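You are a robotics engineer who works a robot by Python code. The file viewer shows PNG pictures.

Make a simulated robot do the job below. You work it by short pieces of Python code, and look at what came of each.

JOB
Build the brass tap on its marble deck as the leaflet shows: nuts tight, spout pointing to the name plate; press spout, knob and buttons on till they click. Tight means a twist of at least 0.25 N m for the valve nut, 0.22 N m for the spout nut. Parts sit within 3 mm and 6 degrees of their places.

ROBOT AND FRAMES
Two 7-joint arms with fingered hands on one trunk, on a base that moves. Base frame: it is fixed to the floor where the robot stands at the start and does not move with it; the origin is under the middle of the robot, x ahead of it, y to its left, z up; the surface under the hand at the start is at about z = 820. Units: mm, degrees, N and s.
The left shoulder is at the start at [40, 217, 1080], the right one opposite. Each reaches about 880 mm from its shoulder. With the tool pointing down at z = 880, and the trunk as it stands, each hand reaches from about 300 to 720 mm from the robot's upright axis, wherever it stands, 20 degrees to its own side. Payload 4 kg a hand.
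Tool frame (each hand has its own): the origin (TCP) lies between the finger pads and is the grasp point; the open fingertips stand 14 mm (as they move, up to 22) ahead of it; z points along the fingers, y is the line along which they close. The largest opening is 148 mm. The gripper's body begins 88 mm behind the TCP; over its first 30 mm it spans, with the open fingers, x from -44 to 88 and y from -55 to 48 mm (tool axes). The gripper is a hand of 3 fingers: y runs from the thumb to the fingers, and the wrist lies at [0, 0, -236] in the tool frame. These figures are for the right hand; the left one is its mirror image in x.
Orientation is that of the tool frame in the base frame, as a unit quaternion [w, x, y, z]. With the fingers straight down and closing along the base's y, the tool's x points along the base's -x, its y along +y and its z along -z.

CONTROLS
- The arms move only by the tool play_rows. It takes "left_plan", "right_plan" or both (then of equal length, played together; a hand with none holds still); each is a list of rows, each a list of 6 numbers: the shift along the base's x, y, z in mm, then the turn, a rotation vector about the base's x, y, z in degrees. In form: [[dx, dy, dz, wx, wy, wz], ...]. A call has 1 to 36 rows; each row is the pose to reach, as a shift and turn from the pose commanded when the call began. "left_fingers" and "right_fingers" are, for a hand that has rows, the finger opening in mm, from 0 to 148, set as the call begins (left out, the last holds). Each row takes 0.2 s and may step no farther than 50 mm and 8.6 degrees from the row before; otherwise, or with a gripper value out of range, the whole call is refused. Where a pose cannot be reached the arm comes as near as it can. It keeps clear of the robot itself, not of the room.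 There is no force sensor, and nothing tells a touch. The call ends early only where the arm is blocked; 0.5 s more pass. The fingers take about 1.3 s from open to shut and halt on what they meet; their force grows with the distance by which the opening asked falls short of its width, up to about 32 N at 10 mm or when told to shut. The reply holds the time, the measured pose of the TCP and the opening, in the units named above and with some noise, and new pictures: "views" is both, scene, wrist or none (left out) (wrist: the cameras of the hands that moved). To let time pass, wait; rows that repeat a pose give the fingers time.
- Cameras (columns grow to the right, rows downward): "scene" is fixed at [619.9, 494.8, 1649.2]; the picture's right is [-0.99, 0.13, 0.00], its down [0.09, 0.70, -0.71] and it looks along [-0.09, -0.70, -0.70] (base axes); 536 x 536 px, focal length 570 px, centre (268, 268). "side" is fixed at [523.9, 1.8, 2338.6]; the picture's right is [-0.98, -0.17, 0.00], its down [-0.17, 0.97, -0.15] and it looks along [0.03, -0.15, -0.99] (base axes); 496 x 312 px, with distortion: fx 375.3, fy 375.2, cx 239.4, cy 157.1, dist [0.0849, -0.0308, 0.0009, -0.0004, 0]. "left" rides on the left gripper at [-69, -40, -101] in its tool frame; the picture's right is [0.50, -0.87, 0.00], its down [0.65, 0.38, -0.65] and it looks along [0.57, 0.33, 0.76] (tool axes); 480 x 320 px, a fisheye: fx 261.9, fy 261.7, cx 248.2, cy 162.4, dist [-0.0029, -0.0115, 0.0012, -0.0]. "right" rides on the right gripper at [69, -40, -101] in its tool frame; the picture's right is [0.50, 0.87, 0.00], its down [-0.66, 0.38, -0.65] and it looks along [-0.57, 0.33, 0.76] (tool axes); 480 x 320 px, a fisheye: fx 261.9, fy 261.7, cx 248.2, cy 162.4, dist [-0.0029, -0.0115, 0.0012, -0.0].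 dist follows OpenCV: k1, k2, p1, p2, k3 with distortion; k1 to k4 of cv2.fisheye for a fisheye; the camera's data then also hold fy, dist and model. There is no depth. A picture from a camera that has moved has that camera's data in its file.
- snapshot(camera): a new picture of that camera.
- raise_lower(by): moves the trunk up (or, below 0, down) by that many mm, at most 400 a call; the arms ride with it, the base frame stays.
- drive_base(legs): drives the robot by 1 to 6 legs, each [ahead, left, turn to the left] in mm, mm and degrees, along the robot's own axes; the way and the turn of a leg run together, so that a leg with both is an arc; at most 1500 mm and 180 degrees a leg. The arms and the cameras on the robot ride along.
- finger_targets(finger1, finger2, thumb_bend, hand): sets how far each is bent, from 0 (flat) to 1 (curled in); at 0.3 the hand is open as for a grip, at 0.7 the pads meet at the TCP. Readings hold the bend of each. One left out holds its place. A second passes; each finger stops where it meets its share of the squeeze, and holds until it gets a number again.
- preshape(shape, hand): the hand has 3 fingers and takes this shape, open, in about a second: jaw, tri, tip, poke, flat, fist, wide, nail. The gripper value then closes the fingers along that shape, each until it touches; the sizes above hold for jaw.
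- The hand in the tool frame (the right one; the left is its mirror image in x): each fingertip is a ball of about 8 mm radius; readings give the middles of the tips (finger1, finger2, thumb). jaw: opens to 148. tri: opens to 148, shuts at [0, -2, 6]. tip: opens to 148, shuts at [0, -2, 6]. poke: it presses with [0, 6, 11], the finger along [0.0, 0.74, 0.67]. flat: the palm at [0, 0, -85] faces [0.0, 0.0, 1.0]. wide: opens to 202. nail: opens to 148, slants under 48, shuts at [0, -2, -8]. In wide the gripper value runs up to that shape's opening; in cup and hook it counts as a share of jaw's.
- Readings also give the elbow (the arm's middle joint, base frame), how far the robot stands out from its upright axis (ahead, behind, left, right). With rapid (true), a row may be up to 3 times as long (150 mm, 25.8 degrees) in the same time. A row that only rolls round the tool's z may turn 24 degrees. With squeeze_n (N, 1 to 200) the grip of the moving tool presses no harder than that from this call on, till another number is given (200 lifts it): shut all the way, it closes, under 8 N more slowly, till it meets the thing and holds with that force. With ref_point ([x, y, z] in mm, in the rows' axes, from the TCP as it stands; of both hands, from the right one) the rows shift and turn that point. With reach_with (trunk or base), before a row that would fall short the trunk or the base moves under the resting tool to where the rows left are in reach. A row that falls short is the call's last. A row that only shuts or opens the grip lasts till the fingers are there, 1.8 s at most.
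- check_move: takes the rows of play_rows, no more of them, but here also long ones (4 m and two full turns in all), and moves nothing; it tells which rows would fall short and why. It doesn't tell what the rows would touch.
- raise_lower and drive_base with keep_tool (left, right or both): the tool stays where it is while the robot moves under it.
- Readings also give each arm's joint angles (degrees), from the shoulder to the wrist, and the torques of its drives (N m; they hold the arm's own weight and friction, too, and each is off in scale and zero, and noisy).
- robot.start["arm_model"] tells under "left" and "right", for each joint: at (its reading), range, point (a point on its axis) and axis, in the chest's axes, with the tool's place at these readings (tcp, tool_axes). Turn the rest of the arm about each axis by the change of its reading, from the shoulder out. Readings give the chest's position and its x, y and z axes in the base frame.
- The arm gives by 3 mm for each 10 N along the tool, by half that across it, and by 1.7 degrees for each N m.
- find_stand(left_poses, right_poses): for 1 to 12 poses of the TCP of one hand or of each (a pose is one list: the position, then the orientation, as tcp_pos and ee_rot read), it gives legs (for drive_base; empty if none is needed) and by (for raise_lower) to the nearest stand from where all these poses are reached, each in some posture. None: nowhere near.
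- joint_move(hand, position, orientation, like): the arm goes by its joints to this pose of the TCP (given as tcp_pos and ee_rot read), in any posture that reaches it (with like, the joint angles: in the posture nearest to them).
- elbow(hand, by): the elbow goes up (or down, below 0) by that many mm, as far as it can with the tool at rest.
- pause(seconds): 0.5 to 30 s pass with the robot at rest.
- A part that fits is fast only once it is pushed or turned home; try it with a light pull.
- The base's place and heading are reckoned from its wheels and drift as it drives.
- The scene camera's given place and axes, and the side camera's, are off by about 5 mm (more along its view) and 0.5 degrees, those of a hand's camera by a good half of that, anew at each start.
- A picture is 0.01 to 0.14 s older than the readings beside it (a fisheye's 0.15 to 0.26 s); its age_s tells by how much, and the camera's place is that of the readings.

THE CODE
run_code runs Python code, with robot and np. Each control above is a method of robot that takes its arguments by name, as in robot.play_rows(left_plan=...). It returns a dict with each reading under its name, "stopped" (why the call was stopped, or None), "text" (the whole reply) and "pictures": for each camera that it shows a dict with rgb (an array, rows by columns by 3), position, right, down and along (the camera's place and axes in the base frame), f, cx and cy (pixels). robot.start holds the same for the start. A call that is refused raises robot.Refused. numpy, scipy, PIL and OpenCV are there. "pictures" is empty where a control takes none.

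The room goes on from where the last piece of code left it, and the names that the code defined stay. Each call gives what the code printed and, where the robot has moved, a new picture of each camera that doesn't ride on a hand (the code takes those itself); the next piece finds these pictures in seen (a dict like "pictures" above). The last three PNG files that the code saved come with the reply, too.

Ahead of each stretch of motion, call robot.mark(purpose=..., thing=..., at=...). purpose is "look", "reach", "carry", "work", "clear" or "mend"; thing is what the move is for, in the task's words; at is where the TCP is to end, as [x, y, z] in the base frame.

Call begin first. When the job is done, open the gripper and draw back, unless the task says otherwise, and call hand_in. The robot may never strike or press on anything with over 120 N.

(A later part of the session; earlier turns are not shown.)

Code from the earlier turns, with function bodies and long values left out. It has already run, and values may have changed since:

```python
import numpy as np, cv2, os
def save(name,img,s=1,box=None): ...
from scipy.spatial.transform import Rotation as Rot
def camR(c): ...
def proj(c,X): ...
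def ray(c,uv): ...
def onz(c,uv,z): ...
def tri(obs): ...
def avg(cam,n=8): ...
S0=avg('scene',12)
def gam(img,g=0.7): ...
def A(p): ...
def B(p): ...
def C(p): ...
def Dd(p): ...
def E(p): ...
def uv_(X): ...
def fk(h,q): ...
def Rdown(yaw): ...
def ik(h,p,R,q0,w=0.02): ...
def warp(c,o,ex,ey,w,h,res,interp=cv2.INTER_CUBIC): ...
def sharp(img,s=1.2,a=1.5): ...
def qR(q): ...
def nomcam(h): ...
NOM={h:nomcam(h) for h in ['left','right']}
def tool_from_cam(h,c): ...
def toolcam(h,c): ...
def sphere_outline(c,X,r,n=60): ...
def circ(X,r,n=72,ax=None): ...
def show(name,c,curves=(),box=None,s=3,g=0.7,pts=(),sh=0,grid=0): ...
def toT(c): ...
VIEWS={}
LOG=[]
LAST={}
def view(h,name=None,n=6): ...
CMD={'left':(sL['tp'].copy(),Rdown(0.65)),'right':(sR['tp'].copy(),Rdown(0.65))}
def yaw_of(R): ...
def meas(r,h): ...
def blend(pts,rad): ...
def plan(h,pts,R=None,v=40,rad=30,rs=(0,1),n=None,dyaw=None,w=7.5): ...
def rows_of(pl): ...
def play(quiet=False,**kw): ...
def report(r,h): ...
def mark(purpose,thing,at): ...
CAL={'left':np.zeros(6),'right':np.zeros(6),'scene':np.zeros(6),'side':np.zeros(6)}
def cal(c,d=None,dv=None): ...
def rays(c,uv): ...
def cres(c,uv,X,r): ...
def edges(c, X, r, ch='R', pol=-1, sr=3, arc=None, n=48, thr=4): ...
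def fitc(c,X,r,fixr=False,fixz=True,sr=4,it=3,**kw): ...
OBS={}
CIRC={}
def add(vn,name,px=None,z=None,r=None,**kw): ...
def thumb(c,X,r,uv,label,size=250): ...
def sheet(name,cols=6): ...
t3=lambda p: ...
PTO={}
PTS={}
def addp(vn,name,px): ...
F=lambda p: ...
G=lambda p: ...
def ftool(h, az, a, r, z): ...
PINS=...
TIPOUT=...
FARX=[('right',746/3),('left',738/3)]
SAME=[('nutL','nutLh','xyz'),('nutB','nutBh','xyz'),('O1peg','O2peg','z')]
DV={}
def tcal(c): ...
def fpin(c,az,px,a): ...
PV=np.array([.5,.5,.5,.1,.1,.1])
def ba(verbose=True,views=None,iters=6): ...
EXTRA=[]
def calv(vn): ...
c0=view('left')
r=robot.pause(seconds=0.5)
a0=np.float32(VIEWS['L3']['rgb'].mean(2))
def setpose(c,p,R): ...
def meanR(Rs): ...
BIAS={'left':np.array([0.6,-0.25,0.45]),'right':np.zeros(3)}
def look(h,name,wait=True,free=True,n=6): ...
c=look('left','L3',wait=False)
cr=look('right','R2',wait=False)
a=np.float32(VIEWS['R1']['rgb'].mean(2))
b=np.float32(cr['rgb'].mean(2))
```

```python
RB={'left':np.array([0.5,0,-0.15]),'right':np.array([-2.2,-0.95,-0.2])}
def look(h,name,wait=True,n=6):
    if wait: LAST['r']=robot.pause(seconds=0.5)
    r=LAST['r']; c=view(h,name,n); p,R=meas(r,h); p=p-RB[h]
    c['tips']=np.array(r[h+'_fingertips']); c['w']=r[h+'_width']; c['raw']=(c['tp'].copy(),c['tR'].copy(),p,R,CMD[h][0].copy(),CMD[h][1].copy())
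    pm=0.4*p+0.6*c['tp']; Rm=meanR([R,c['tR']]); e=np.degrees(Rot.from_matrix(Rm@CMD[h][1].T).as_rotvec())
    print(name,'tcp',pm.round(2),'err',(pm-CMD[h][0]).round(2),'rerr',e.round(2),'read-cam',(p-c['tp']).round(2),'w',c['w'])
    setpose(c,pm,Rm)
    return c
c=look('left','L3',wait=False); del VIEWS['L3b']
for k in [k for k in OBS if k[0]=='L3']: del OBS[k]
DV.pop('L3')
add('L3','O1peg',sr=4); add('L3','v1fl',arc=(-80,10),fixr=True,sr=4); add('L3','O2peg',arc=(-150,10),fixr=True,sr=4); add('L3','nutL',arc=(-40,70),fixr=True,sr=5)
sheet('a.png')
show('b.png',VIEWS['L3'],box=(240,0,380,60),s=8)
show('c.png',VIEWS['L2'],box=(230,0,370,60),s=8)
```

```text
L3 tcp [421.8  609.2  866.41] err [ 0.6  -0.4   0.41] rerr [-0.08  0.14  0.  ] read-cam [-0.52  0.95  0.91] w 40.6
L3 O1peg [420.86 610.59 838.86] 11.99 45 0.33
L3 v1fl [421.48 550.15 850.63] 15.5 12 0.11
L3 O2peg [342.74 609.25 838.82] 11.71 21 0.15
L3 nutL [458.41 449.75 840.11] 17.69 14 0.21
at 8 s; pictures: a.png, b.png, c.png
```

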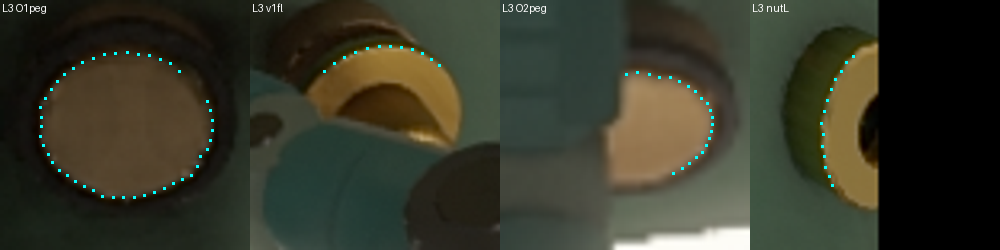

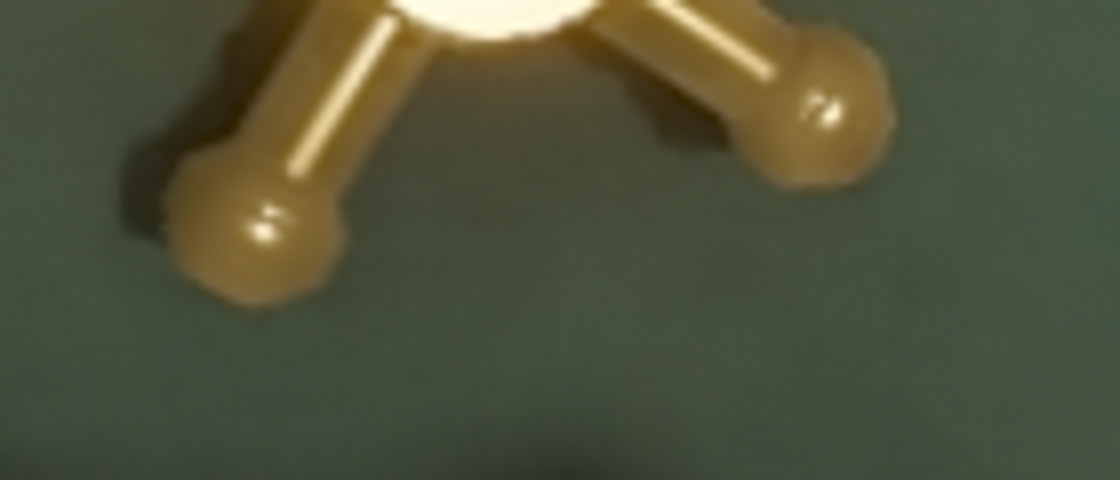

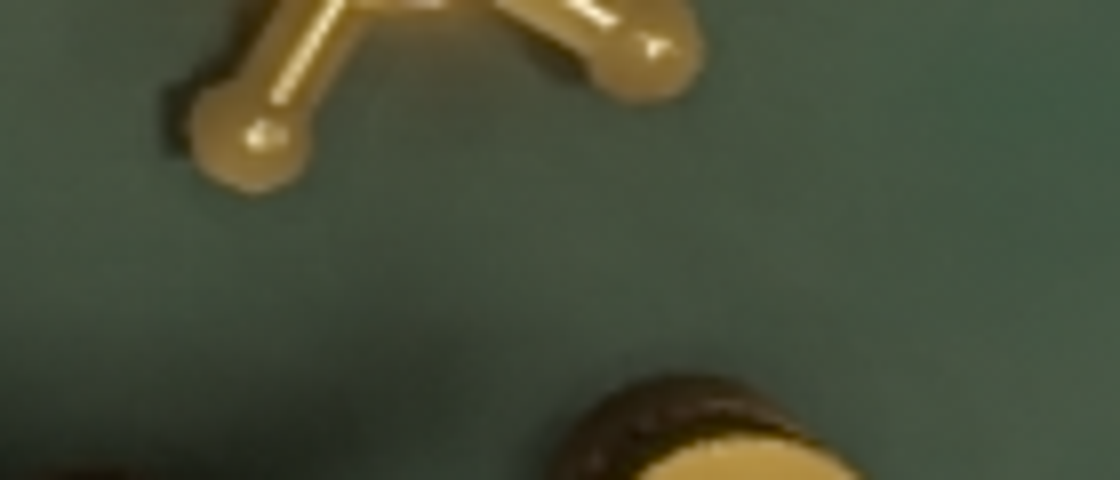

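```python
addp('L3','hb1',(240+256/8,221/8)); addp('L3','hb2',(240+812/8,107/8)); addp('L2','hb1',(230+251/8,134/8)); addp('L2','hb2',(230+645/8,47/8))
addp('L1','hb1',(230+268/9,60+452/9)); addp('L1','hb2',(230+462/9,60+334/9)); addp('S0','hb1',A((648,719))); addp('S0','hb2',A((766,647)))
SAMEP=[('leafBL','leafBR',0.5),('deckBR','deckFL',0.5),('hb1','hb2',0.3),('v1top','v2top',0.3)]
def ex_samep(idx,tcam):
    out=[]
    for a,b,s in SAMEP:
        ka=('p',a) if ('p',a) in idx else ('c',a); kb=('p',b) if ('p',b) in idx else ('c',b)
        if ka in idx and kb in idx: out.append((('same',a,b),lambda x,ka=ka,kb=kb,s=s:np.array([(x[idx[ka]][2]-x[idx[kb]][2])/s]),[ka,kb]))
    return out
def ex_loose(idx,tcam): return []
EXTRA=[ex_samep]; SAMEP.append(('red','bluec',0.7))
import types
LOOSE={'L2':4}
_src=None
class PVget:
    pass
# per-view looseness: rebuild ba with a hook
def patch_ba():
    global ba
    old=ba
    co=old.__code__
patch_ba()
def ex_tight(idx,tcam):
    return [(('pv',k[1]),lambda x,k=k:x[idx[k]]/np.array([.45,.45,.45,.09,.09,.09]),[k]) for k in idx if k[0]=='v' and k[1] not in LOOSE]
PV=np.array([2.,2,2,.4,.4,.4]); EXTRA=[ex_samep,ex_tight]
ba()
c=calv('L3'); X=CIRC['O1peg'][:3]
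show('a.png',c,[circ(X,CIRC['O1peg'][3]),circ(X+[0,0,-3.5],15),circ(X+[0,0,-14],13.5)],box=(205,70,285,145),s=14,g=0.45)
show('b.png',c,[],box=(205,70,285,145),s=14,g=0.45)
```

```text
left [ 1.08  5.08  2.73  0.1  -0.21 -0.15] [0.46 0.63 0.98 0.15 0.15 0.15]
right [-0.97  0.36  1.85 -0.54 -0.14 -0.04] [0.56 0.74 0.99 0.25 0.2  0.16]
scene [ 5.71 -5.61 -3.07  0.2   0.66  0.91] [3.69 5.14 2.46 0.27 0.19 0.18]
O1peg [421.32 610.16 840.23  11.75] [0.7  0.56 1.13 0.06]
O2peg [343.66 608.98 840.19  11.72] [0.84 0.6  1.13 0.08]
blackpeg [592.89 592.64 840.43  11.18] [0.7  0.68 1.38 0.11]
nutB [525.69  79.72 845.21  20.23] [1.01 0.84 1.78 0.15]
nutBh [525.76  79.63 845.25   8.78] [1.01 0.84 1.78 0.11]
nutL [458.35 449.76 840.74  17.68] [0.61 0.57 1.14 0.09]
nutLh [458.24 449.6  841.02   7.98] [0.62 0.57 1.14 0.08]
red [572.19 531.   835.76   8.82] [0.66 0.59 1.31 0.11]
v1fl [422.01 550.18 851.71  15.32] [0.66 0.52 1.11 0.09]
bluec [531.61 351.32 835.61] [1.18 1.26 1.41]
bodyLh [418.61 351.05 882.03] [1.08 1.21 1.56]
deckBR [489.62  95.98 854.89] [1.06 0.95 1.46]
deckFL [353.01 404.68 854.94] [1.05 1.17 1.4 ]
guideh [471.69 250.05 875.26] [1.   1.11 1.64]
hb1 [468.32 587.79 843.66] [0.71 0.57 1.37]
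hb2 [472.29 553.37 843.63] [0.69 0.6  1.36]
leafBL [561.68 487.73 833.51] [0.92 0.86 1.89]
leafBR [569.84  66.6  833.55] [1.4  1.13 1.92]
risertop [419.1  249.6  921.18] [0.91 1.11 1.48]
v1top [422.54 549.6  882.12] [0.79 0.63 1.24]
v2top [345.47 549.08 882.12] [1.02 0.7  1.23]
dv L1 [ 0.15  0.17 -0.22 -0.03  0.05  0.  ]
dv L2 [-0.15  0.09 -0.9  -0.06  0.03  0.03]
dv L3 [ 0.03 -0.12  0.27  0.04 -0.02 -0.01]
dv R1 [-0.17 -0.04 -0.03  0.   -0.03 -0.01]
pins [ 10.   75.7 -19.6  10.9  64.2 -50.4] cost 182.7
at 8 s; pictures: a.png, b.png
```

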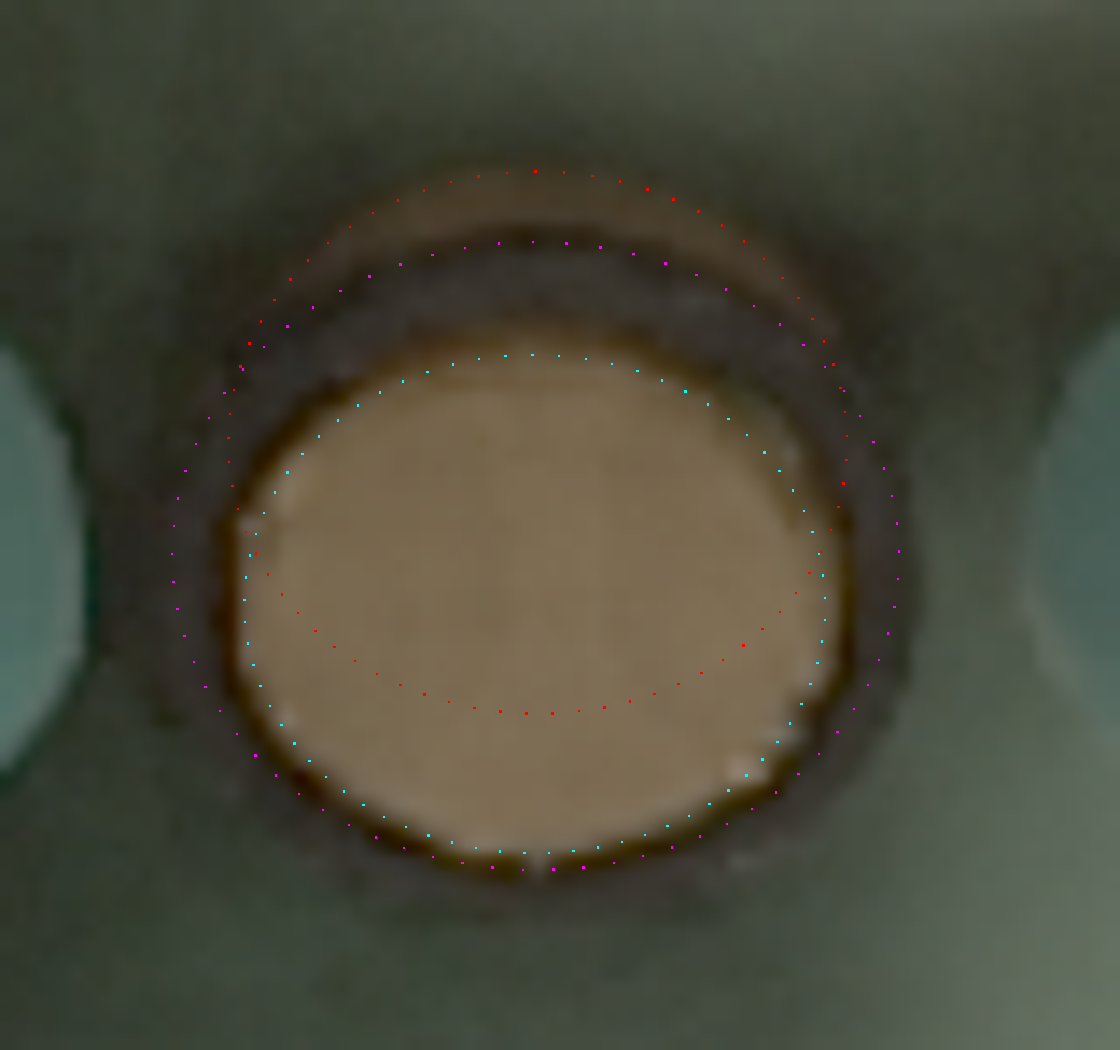

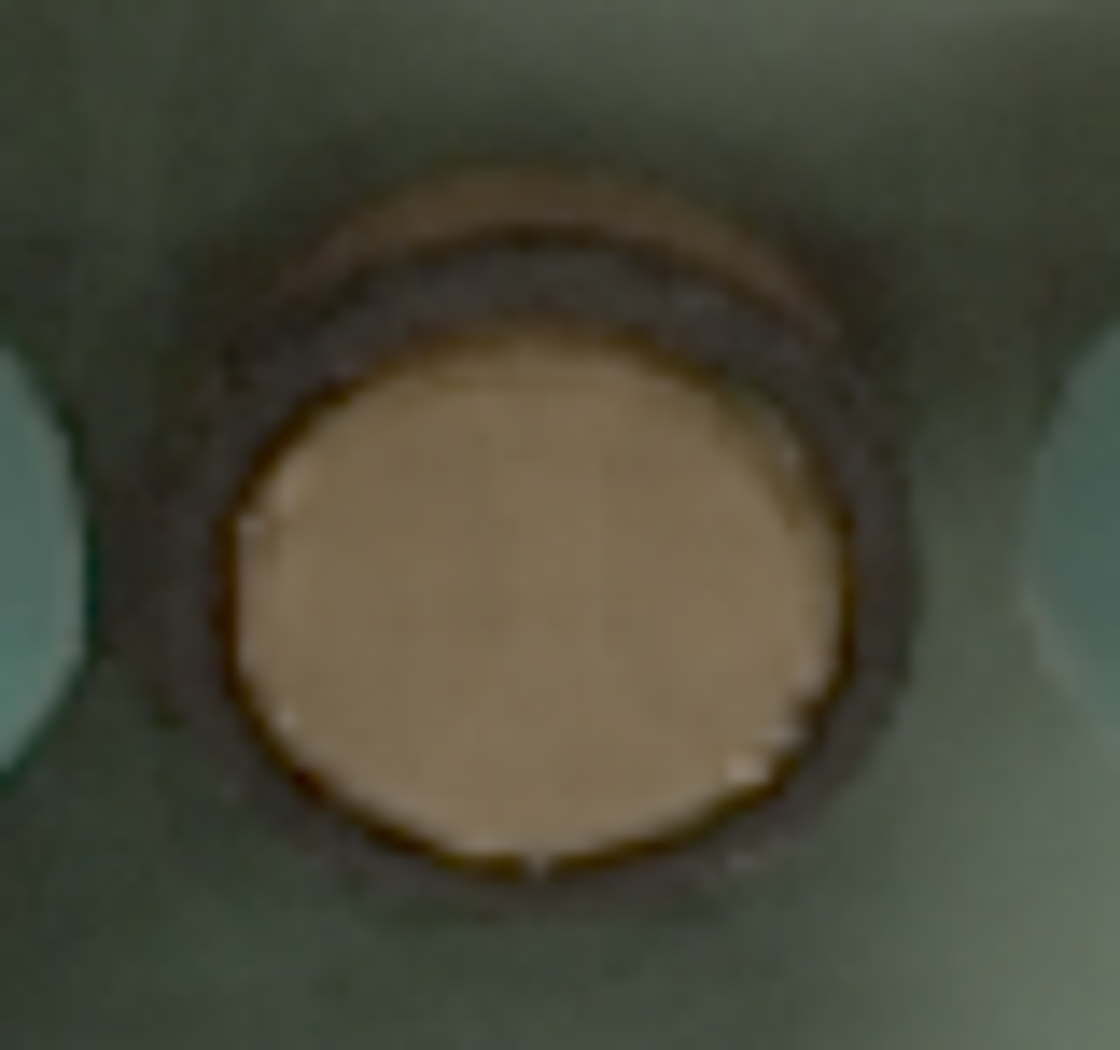

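```python
def go(h,pts,R=None,**kw):
    pk={k:kw.pop(k) for k in ['v','rad','rs','n','dyaw','w'] if k in kw}
    if 'f' in kw: kw[h+'_fingers']=kw.pop('f')
    pts=np.atleast_2d(np.array(pts,float))-BIAS[h]
    return play(**{h:plan(h,pts,R,**pk)},**kw)
def grip(h,w,sq=None,n=1,**kw):
    a={h:[(np.zeros(3),np.zeros(3))]*n,h+'_fingers':w}
    if sq: a['squeeze_n']=sq
    return play(**a,**kw)
def tipc(t):
    t=np.array(t); A_=np.c_[2*t[:,:2],np.ones(3)]; s=np.linalg.solve(A_,(t[:,:2]**2).sum(1))
    return np.array([s[0],s[1],t[:,2].mean()]),np.sqrt(s[2]+s[0]**2+s[1]**2)-8
BIAS['left']=np.array([0.6,-0.35,0.45])
go('left',[421.3,610.2,845.0],v=10)
r=grip('left',0,6); print(tipc(r['left_fingertips']))
c=look('left','L4')
show('a.png',cal(c),[circ(CIRC['O1peg'][:3],CIRC['O1peg'][3])],box=(150,60,350,210),s=7,g=0.55)
```

```text
t=8.8 left p=[422.4 610.8 846.3] err=[1.7 0.3 1.8] yaw=20.0 rerr=[-0.07  0.09  0.01] w=40.6 q=[92.0, 66.5, -91.8, 121.6, -124.3, 108.8, -50.6]
   tips=[[-23.5, 13.9, 5.2], [23.8, 14.6, 5.8], [-0.1, -28.2, 5.8]] tq=[11.44, -0.61, 7.53, -0.32, -0.15, -0.04, 0.22]
t=10.2 left p=[422.5 610.6 846.1] err=[1.8 0.1 1.6] yaw=20.0 rerr=[-0.07  0.09  0.01] w=26.5 q=[92.0, 66.5, -91.8, 121.6, -124.3, 108.8, -50.5]
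   tips=[[-19.0, 10.6, 6.5], [19.1, 12.0, 6.2], [-0.2, -20.5, 6.9]] tq=[11.07, 0.72, 7.27, -0.04, -0.13, 0.15, 0.14]
(array([0.424, 1.11 , 6.533]), np.float64(13.618812284866944))
L4 tcp [421.62 610.18 845.49] err [ 0.92 -0.37  0.94] rerr [-0.1   0.11 -0.02] read-cam [0.27 1.15 1.1 ] w 25.9
at 11 s; pictures: scene, side, a.png
```

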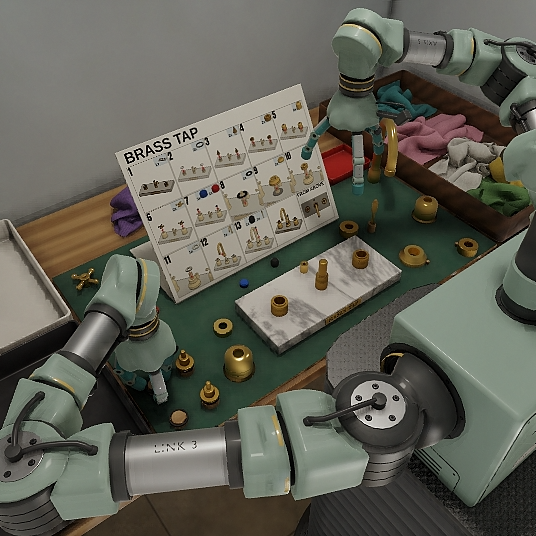

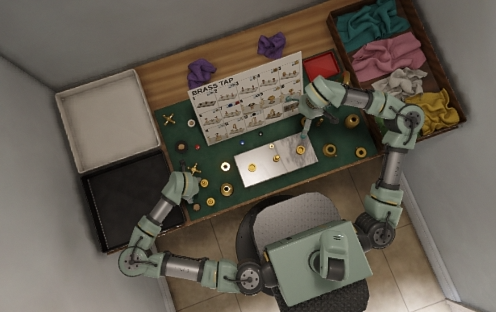

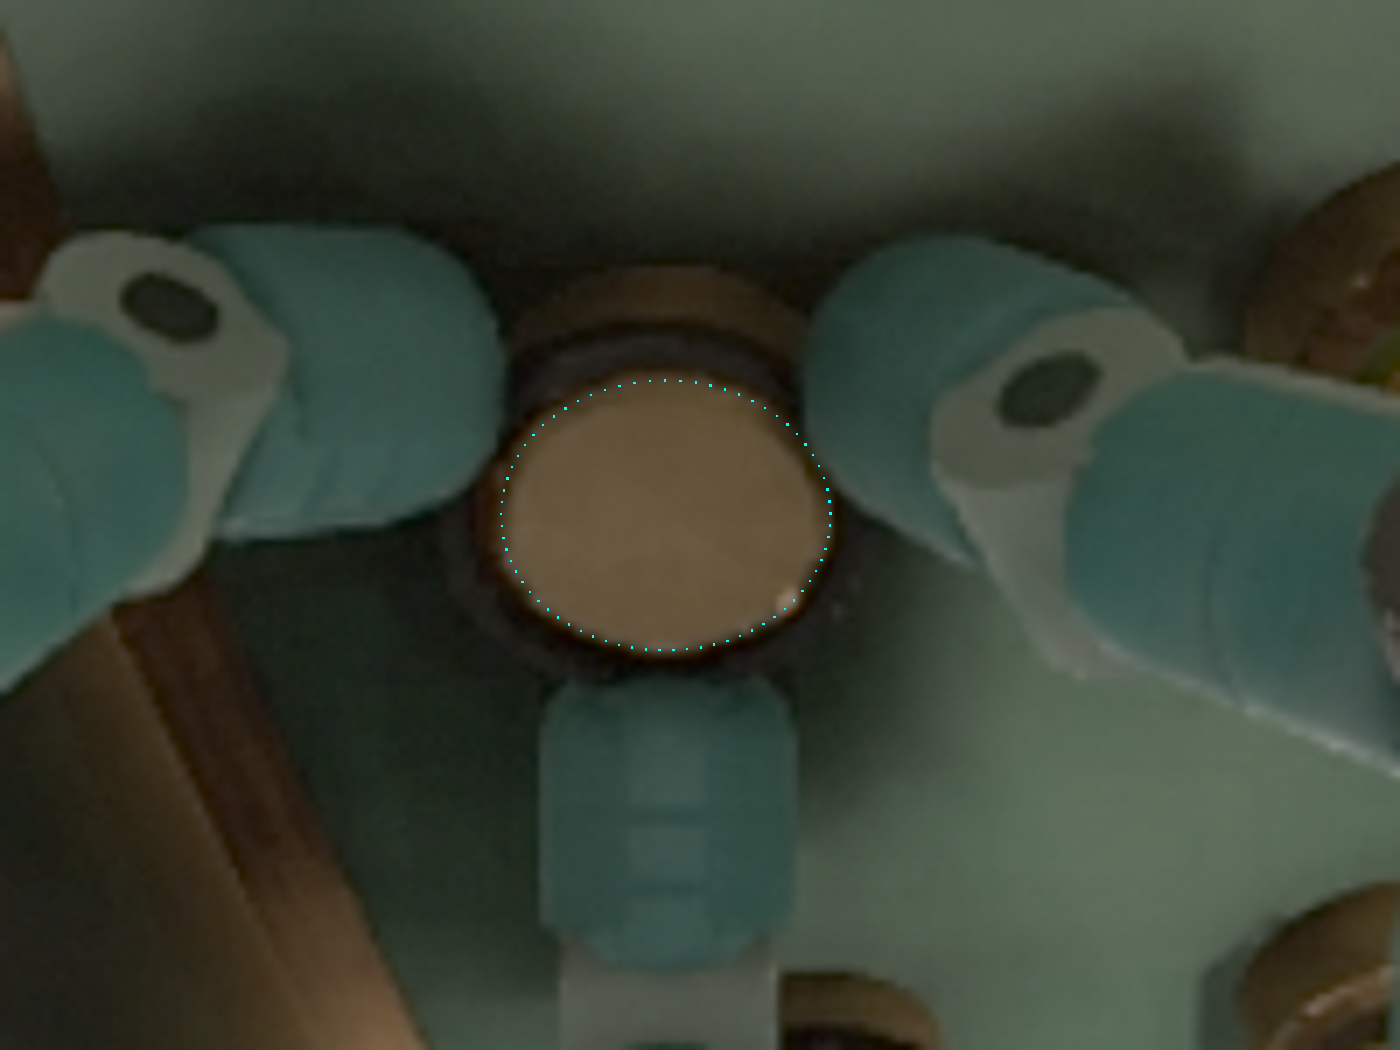

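```python
mark('carry','valve seal ring',[418.6,351,886])
r=go('left',[421.3,610.2,880],v=8); print(tipc(r['left_fingertips']))
c=look('left','L5')
show('a.png',cal(c),[circ(CIRC['O1peg'][:3],CIRC['O1peg'][3])],box=(150,60,350,210),s=7,g=0.55)
```

```text
t=12.4 left p=[421.4 611.1 878.5] err=[ 0.7  0.6 -1. ] yaw=20.0 rerr=[-0.07  0.09  0.01] w=25.8 q=[96.6, 66.4, -90.7, 121.2, -122.6, 113.8, -53.3]
   tips=[[-17.5, 11.1, 5.6], [18.8, 10.9, 6.2], [-0.2, -20.5, 6.9]] tq=[12.32, -1.5, 7.64, -1.01, 0.0, 0.16, 0.13]
(array([0.592, 0.469, 6.233]), np.float64(12.98413537516845))
L5 tcp [421.54 610.49 879.48] err [ 0.84 -0.06 -0.07] rerr [-0.09  0.08 -0.03] read-cam [-0.92  1.01 -1.22] w 25.4
at 13 s; pictures: scene, side, a.png
```

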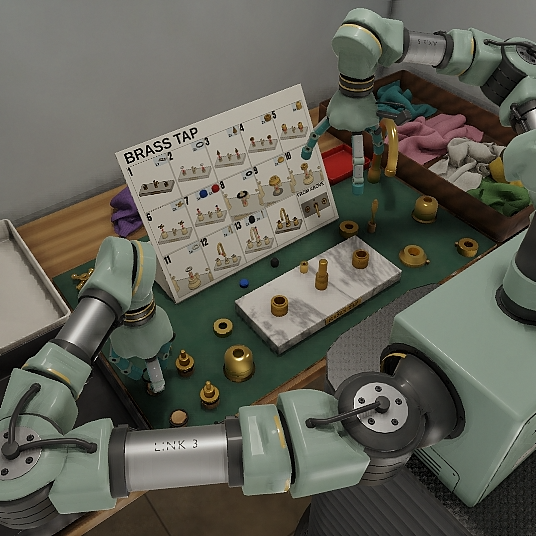

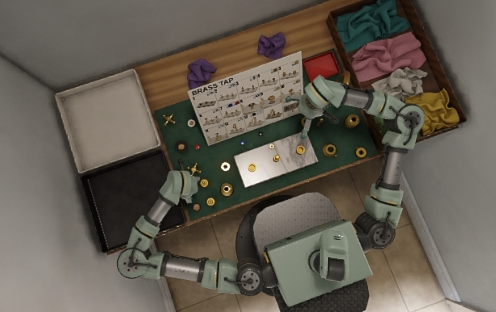

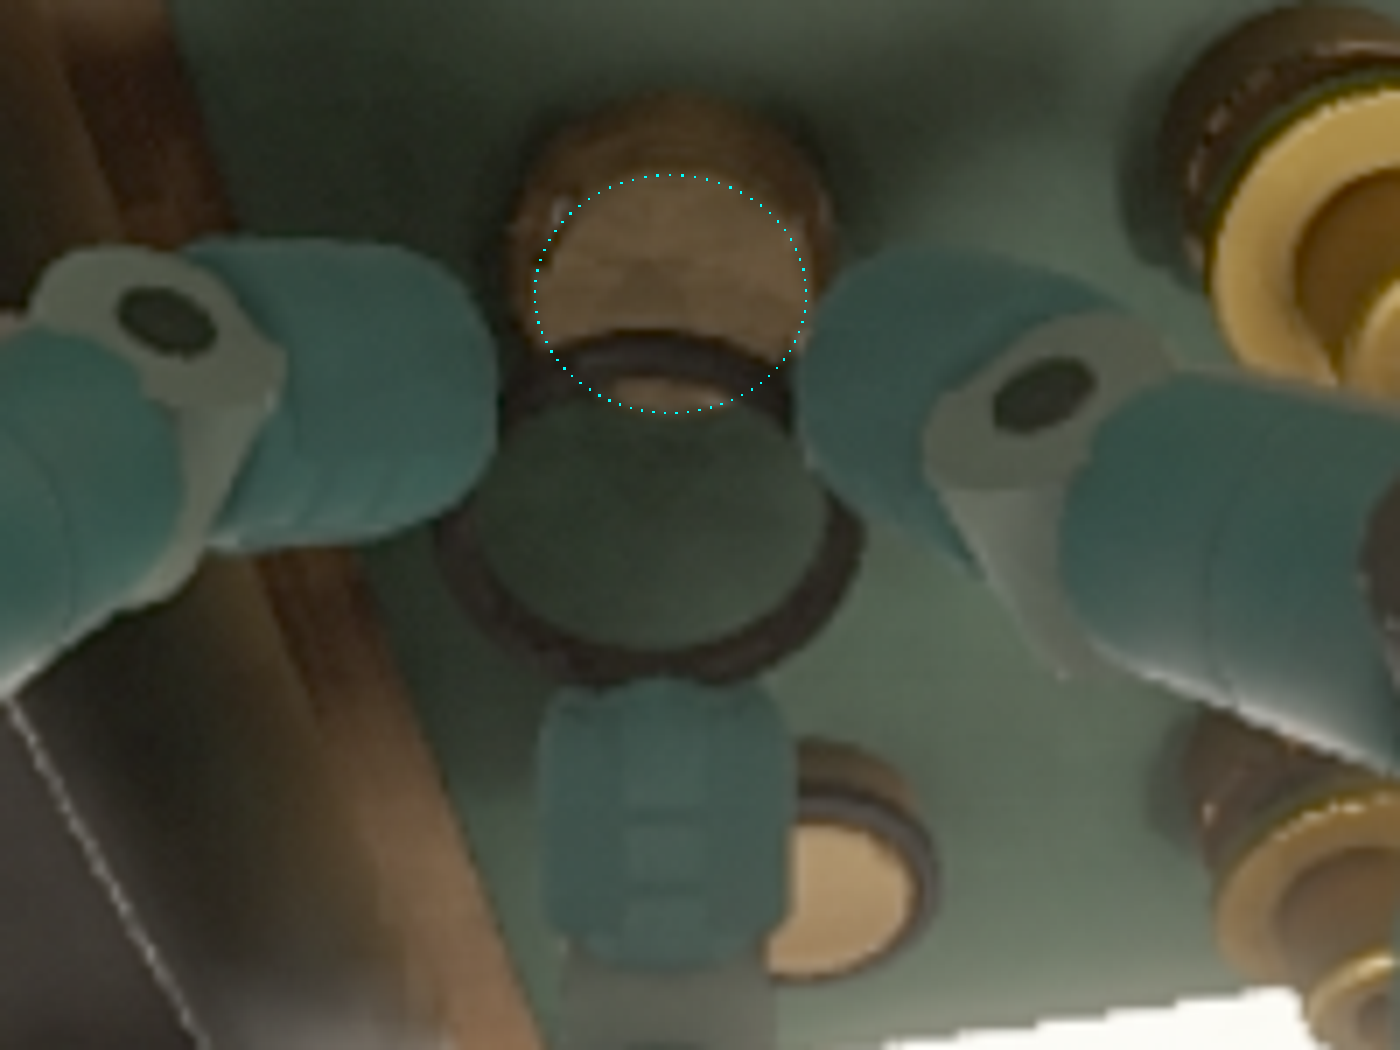

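```python
r=go('left',[[421.3,606,925],[418.6,351,925],[418.6,351,912]],Rdown(100),rad=30,rs=(0.1,0.95)); print(tipc(r['left_fingertips']))
c=look('left','L6')
show('a.png',cal(c),[circ(PTS['bodyLh'],11)],pts=[PTS[k] for k in ['risertop','guideh','deckFL','deckBR']])
show('b.png',cal(c),[circ(PTS['bodyLh'],11)],box=(170,50,330,190),s=8,g=0.6)
```

```text
t=17.0 left p=[419.  350.6 911.9] err=[ 1.  -0.8  0.4] yaw=99.9 rerr=[ 0.09 -0.13 -0.13] w=0.0 q=[88.5, 24.2, -74.1, 119.0, -131.9, 131.3, 56.7]
   tips=[[-5.8, 4.6, 6.4], [4.9, 3.4, 7.1], [0.5, -5.7, 5.5]] tq=[16.48, 0.67, 7.72, -0.28, -0.04, 0.07, 0.2]
(array([-0.836,  0.56 ,  6.333]), np.float64(-1.5994154598395331))
L6 tcp [418.28 349.83 912.59] err [ 0.28 -1.52  1.04] rerr [ 0.15 -0.08 -0.05] read-cam [ 0.31  1.5  -1.07] w 0.0
at 18 s; pictures: scene, side, a.png, b.png
```

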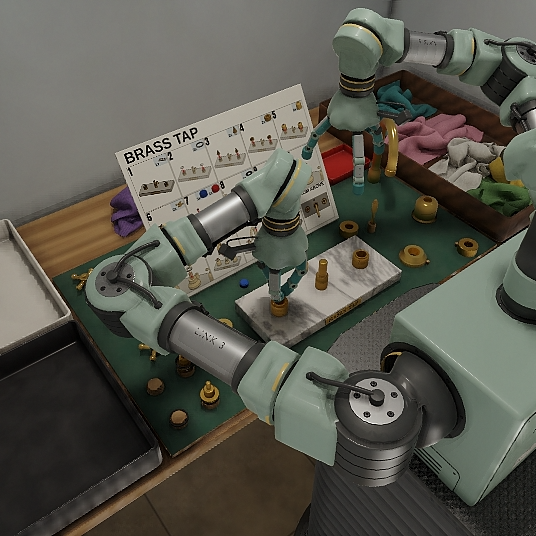

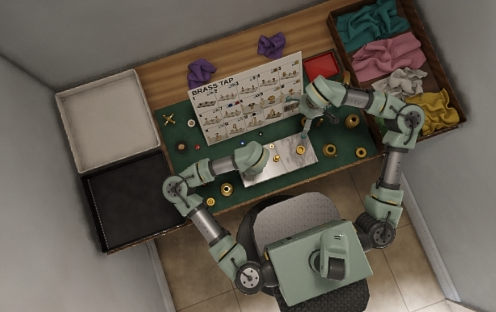

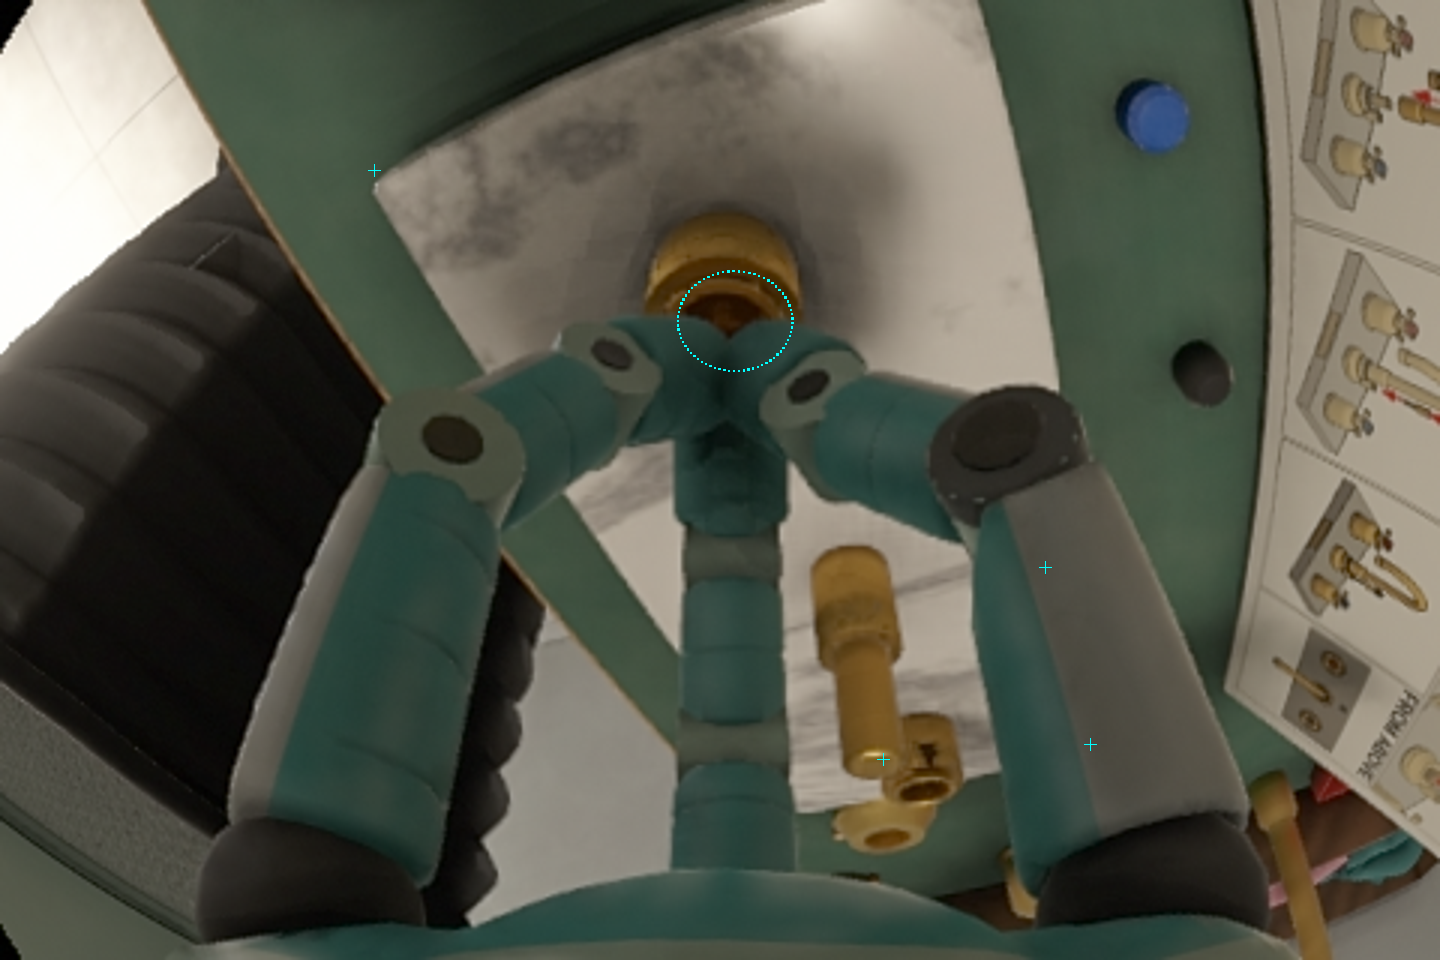

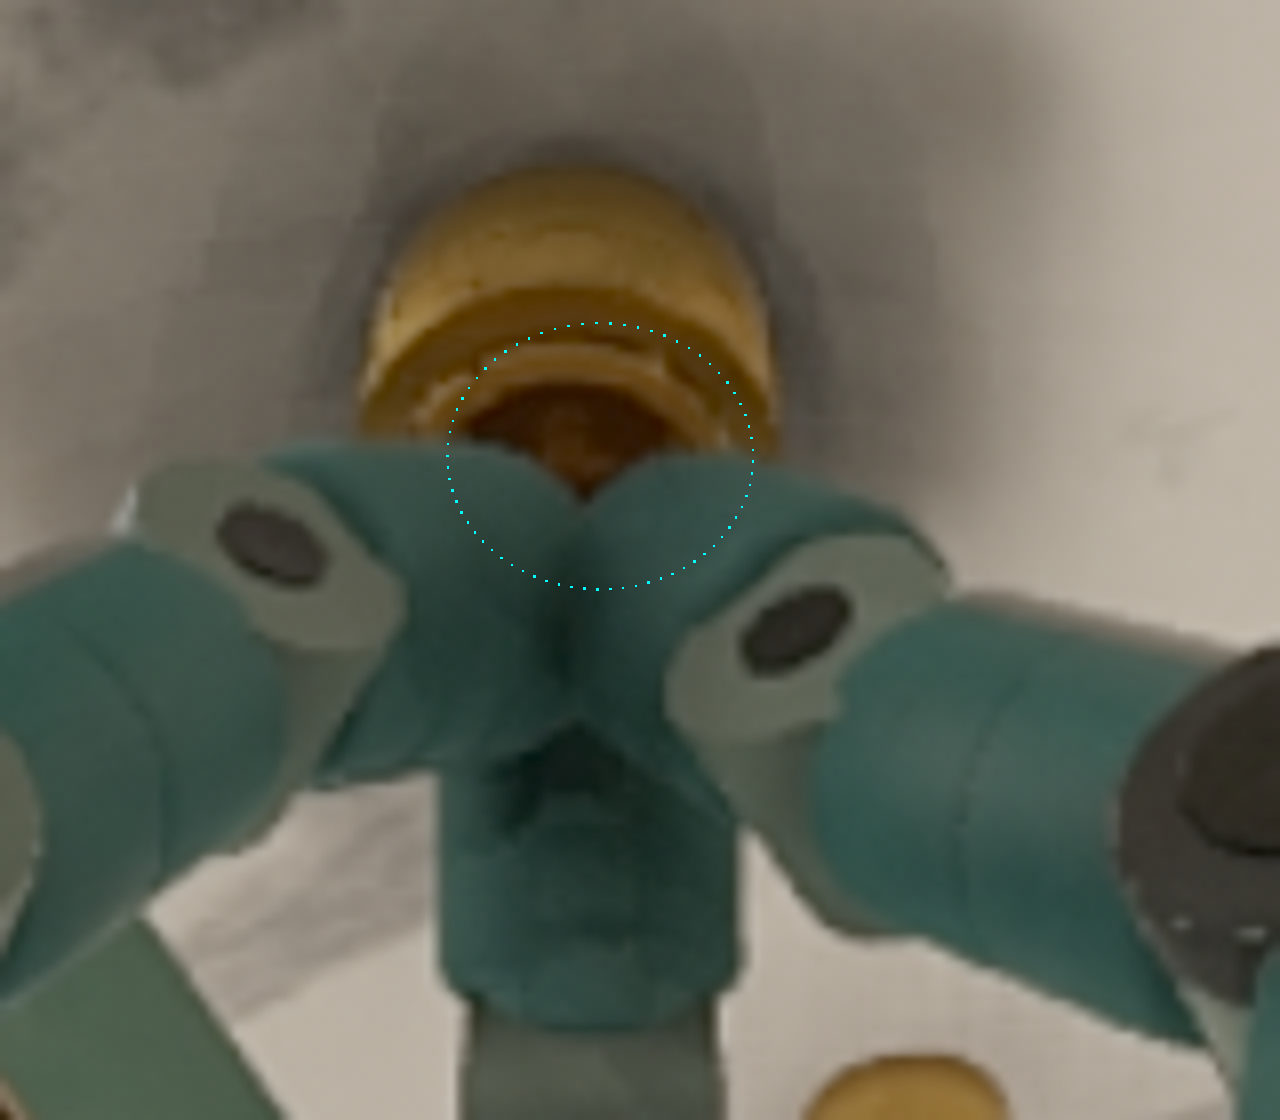

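```python
S2=view('scene','S2',8); D2=view('side',None,8)
save('a.png',gam(S2['rgb'],0.6),5,(60,230,340,470))
save('b.png',gam(D2['rgb'],0.6),6,(120,90,340,270))
dd=np.abs(S2['rgb']-S0['rgb']*S2['rgb'][20:60,20:100].mean()/S0['rgb'][20:60,20:100].mean()).max(2)
save('c.png',np.clip(dd*6,0,255),2.5)
```

```text
at 18 s; pictures: a.png, b.png, c.png
```

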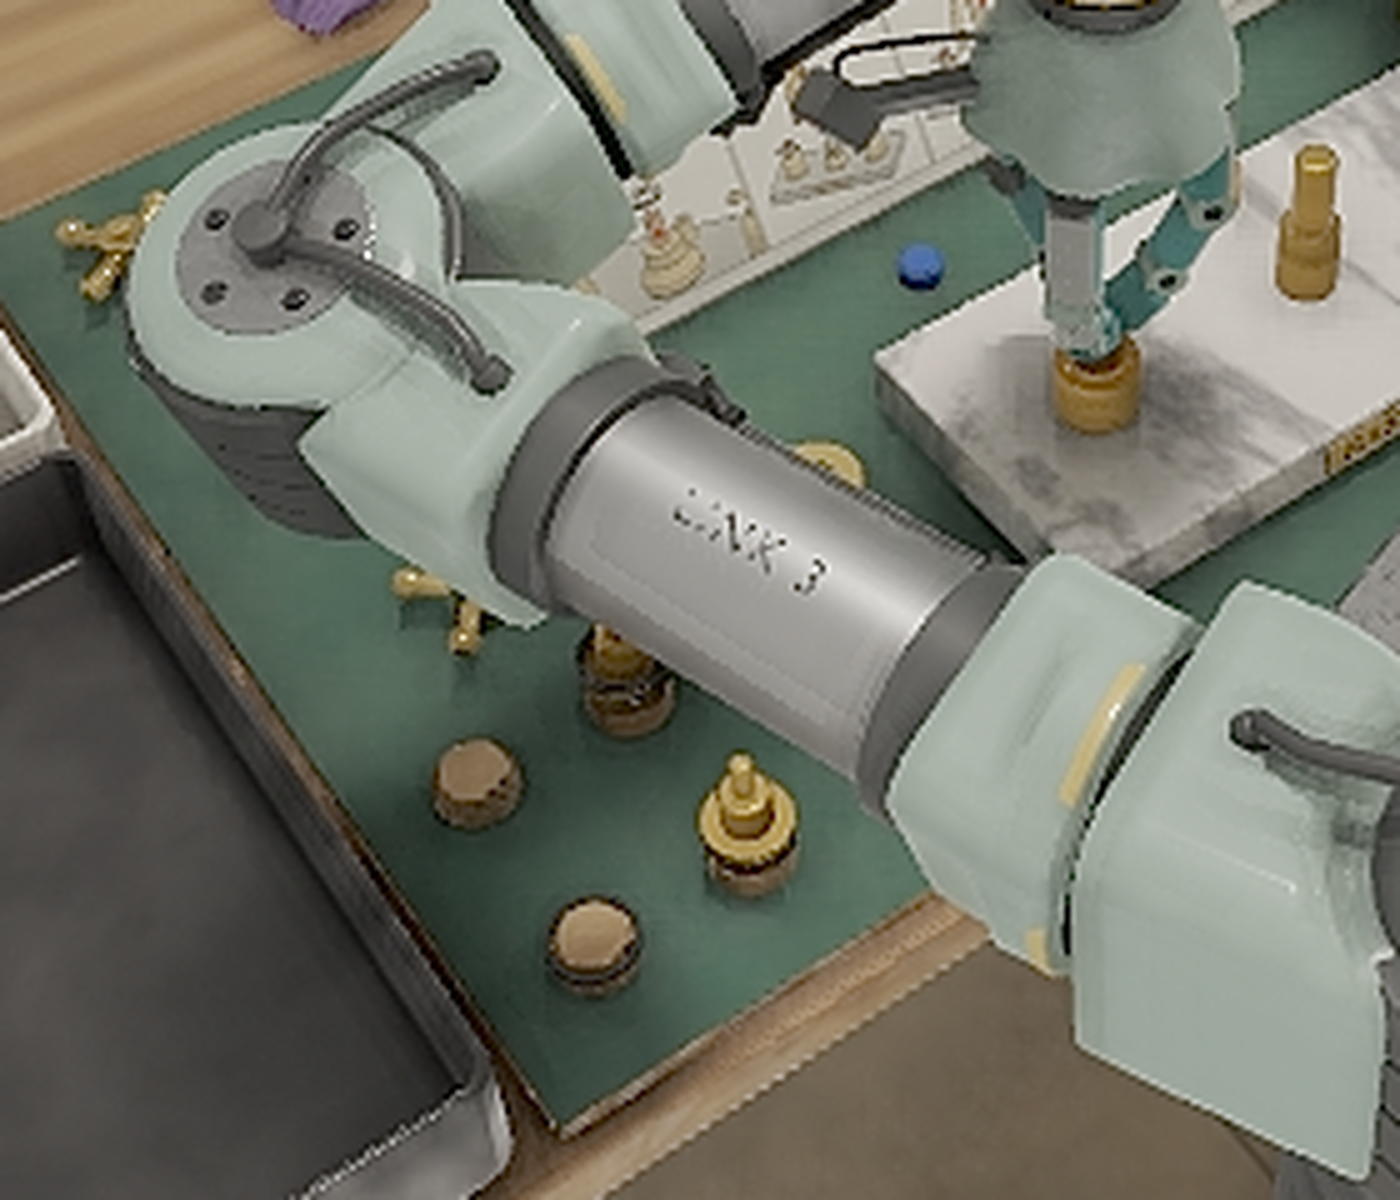

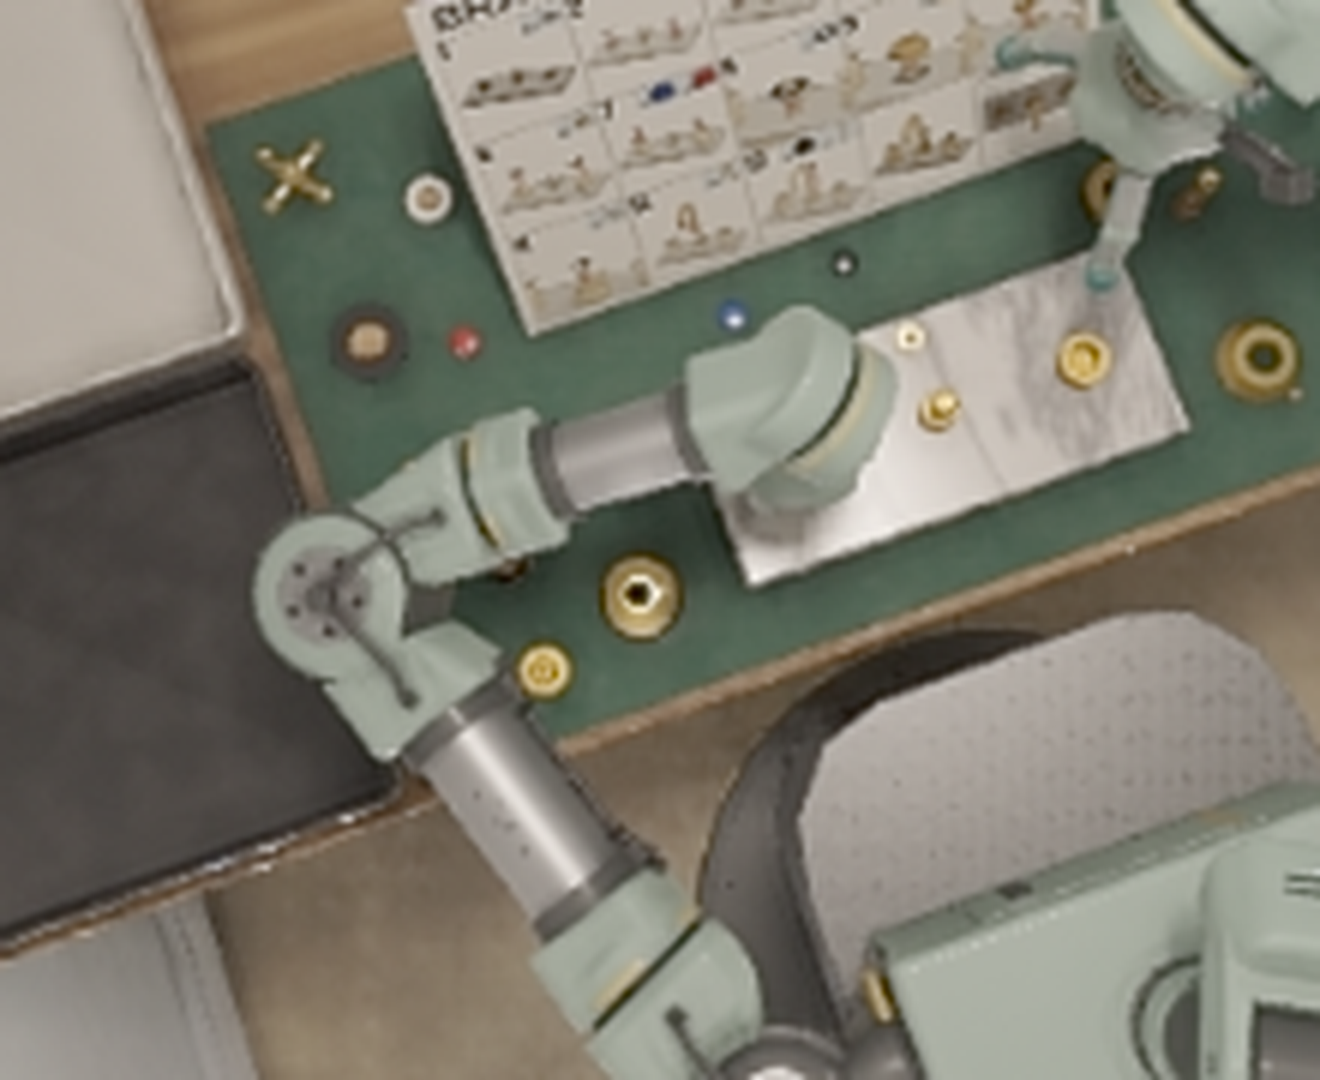

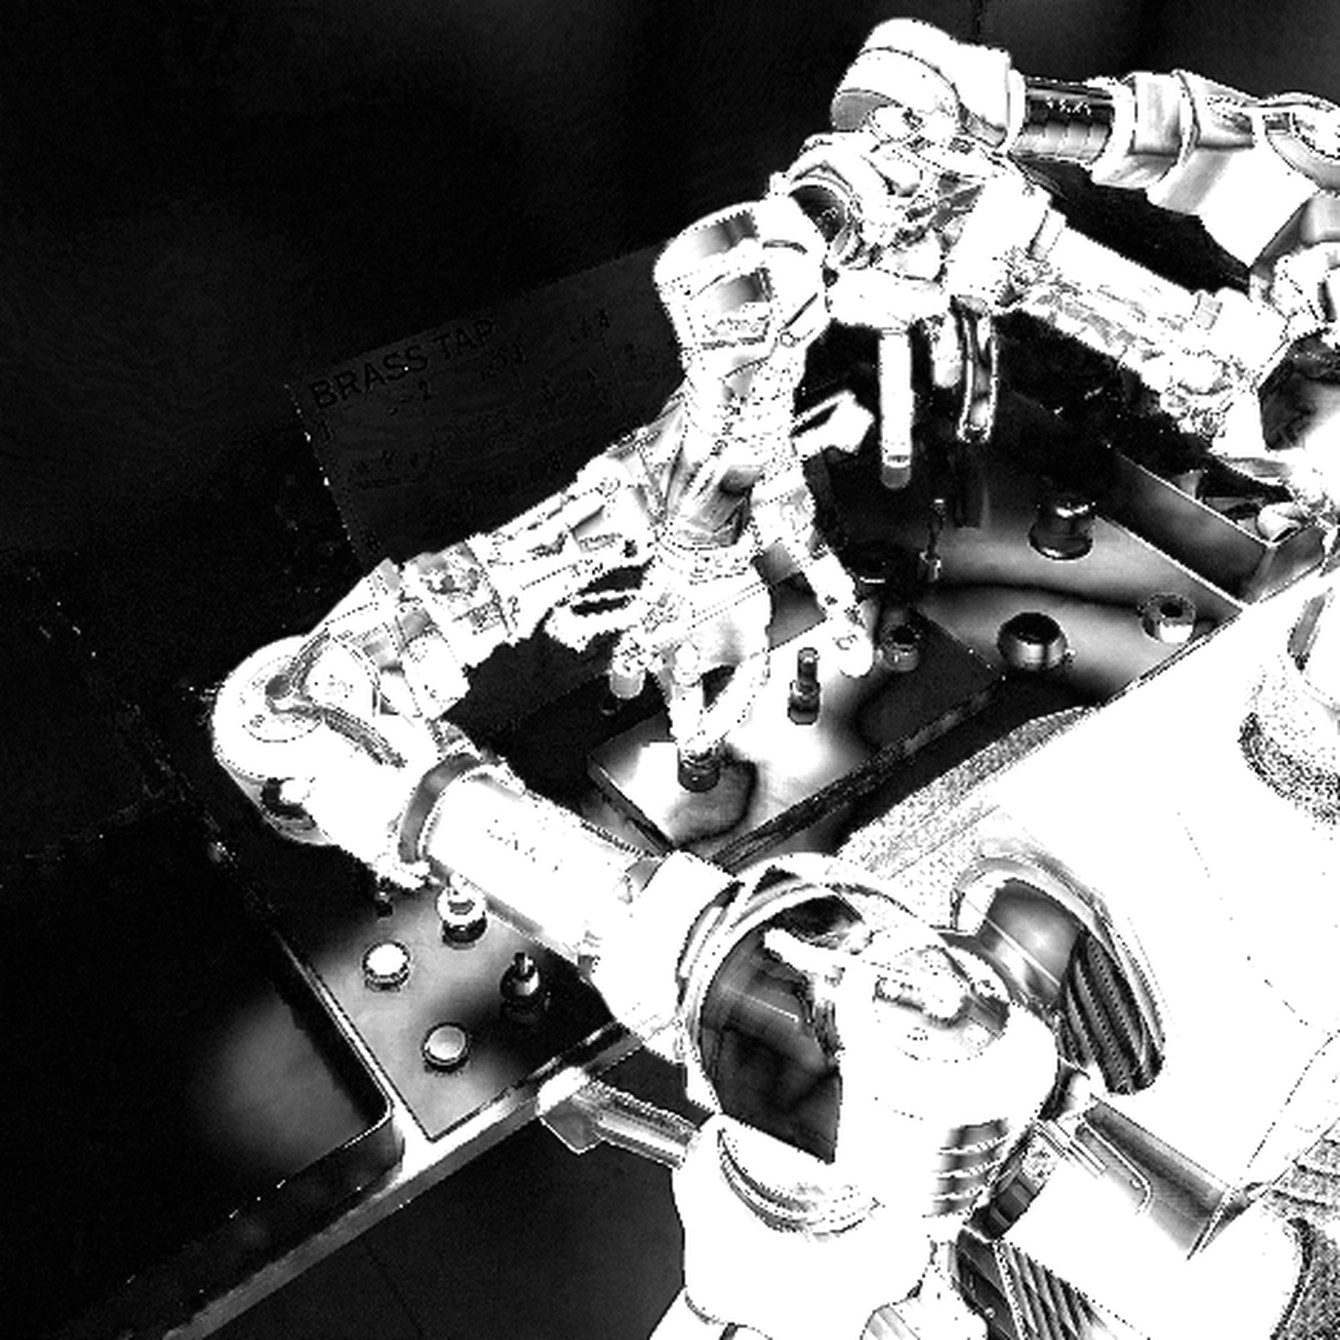

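```python
def torus_sil(c,X,Rm,rt,ax=(0,0,1),n=72,outer=True):
    P=circ(X,Rm,n,ax=ax); ax=np.array(ax,float); e=(P-X)/Rm; t=np.cross(ax,e)
    d=P-c['position']; nn=np.cross(t,d); nn/=np.linalg.norm(nn,axis=1,keepdims=True); nn*=np.sign((nn*e).sum(1))[:,None]
    return P+(rt if outer else -rt)*nn
ims=[]
for vn in ['L4','L5']:
    c=VIEWS[vn]; tc=tcal(c); X=np.array([0.3,0.3,7.1])
    ims.append(show(None,tc,[sphere_outline(tc,t,8) for t in c['tips']]+[torus_sil(tc,X,14.15,1.5),torus_sil(tc,X,14.15,1.5,outer=False)],box=(185,85,305,185),s=11,g=0.5))
ims[0].save('a.png'); ims[1].save('b.png')
c=VIEWS['L6']; tc=tcal(c)
show('c.png',tc,[sphere_outline(tc,t,8) for t in c['tips']],box=(185,85,305,185),s=11,g=0.5)
for r in LOG[-5:]: print(r['time'],r['left_bend'],r['left_width'])
```

```text
7.2 [0.59, 0.59, 0.59] 40.8
8.8 [0.59, 0.59, 0.59] 40.6
10.2 [0.63, 0.63, 0.63] 26.5
12.4 [0.63, 0.63, 0.64] 25.8
17.0 [0.7, 0.7, 0.7] 0.0
at 18 s; pictures: a.png, b.png, c.png
```

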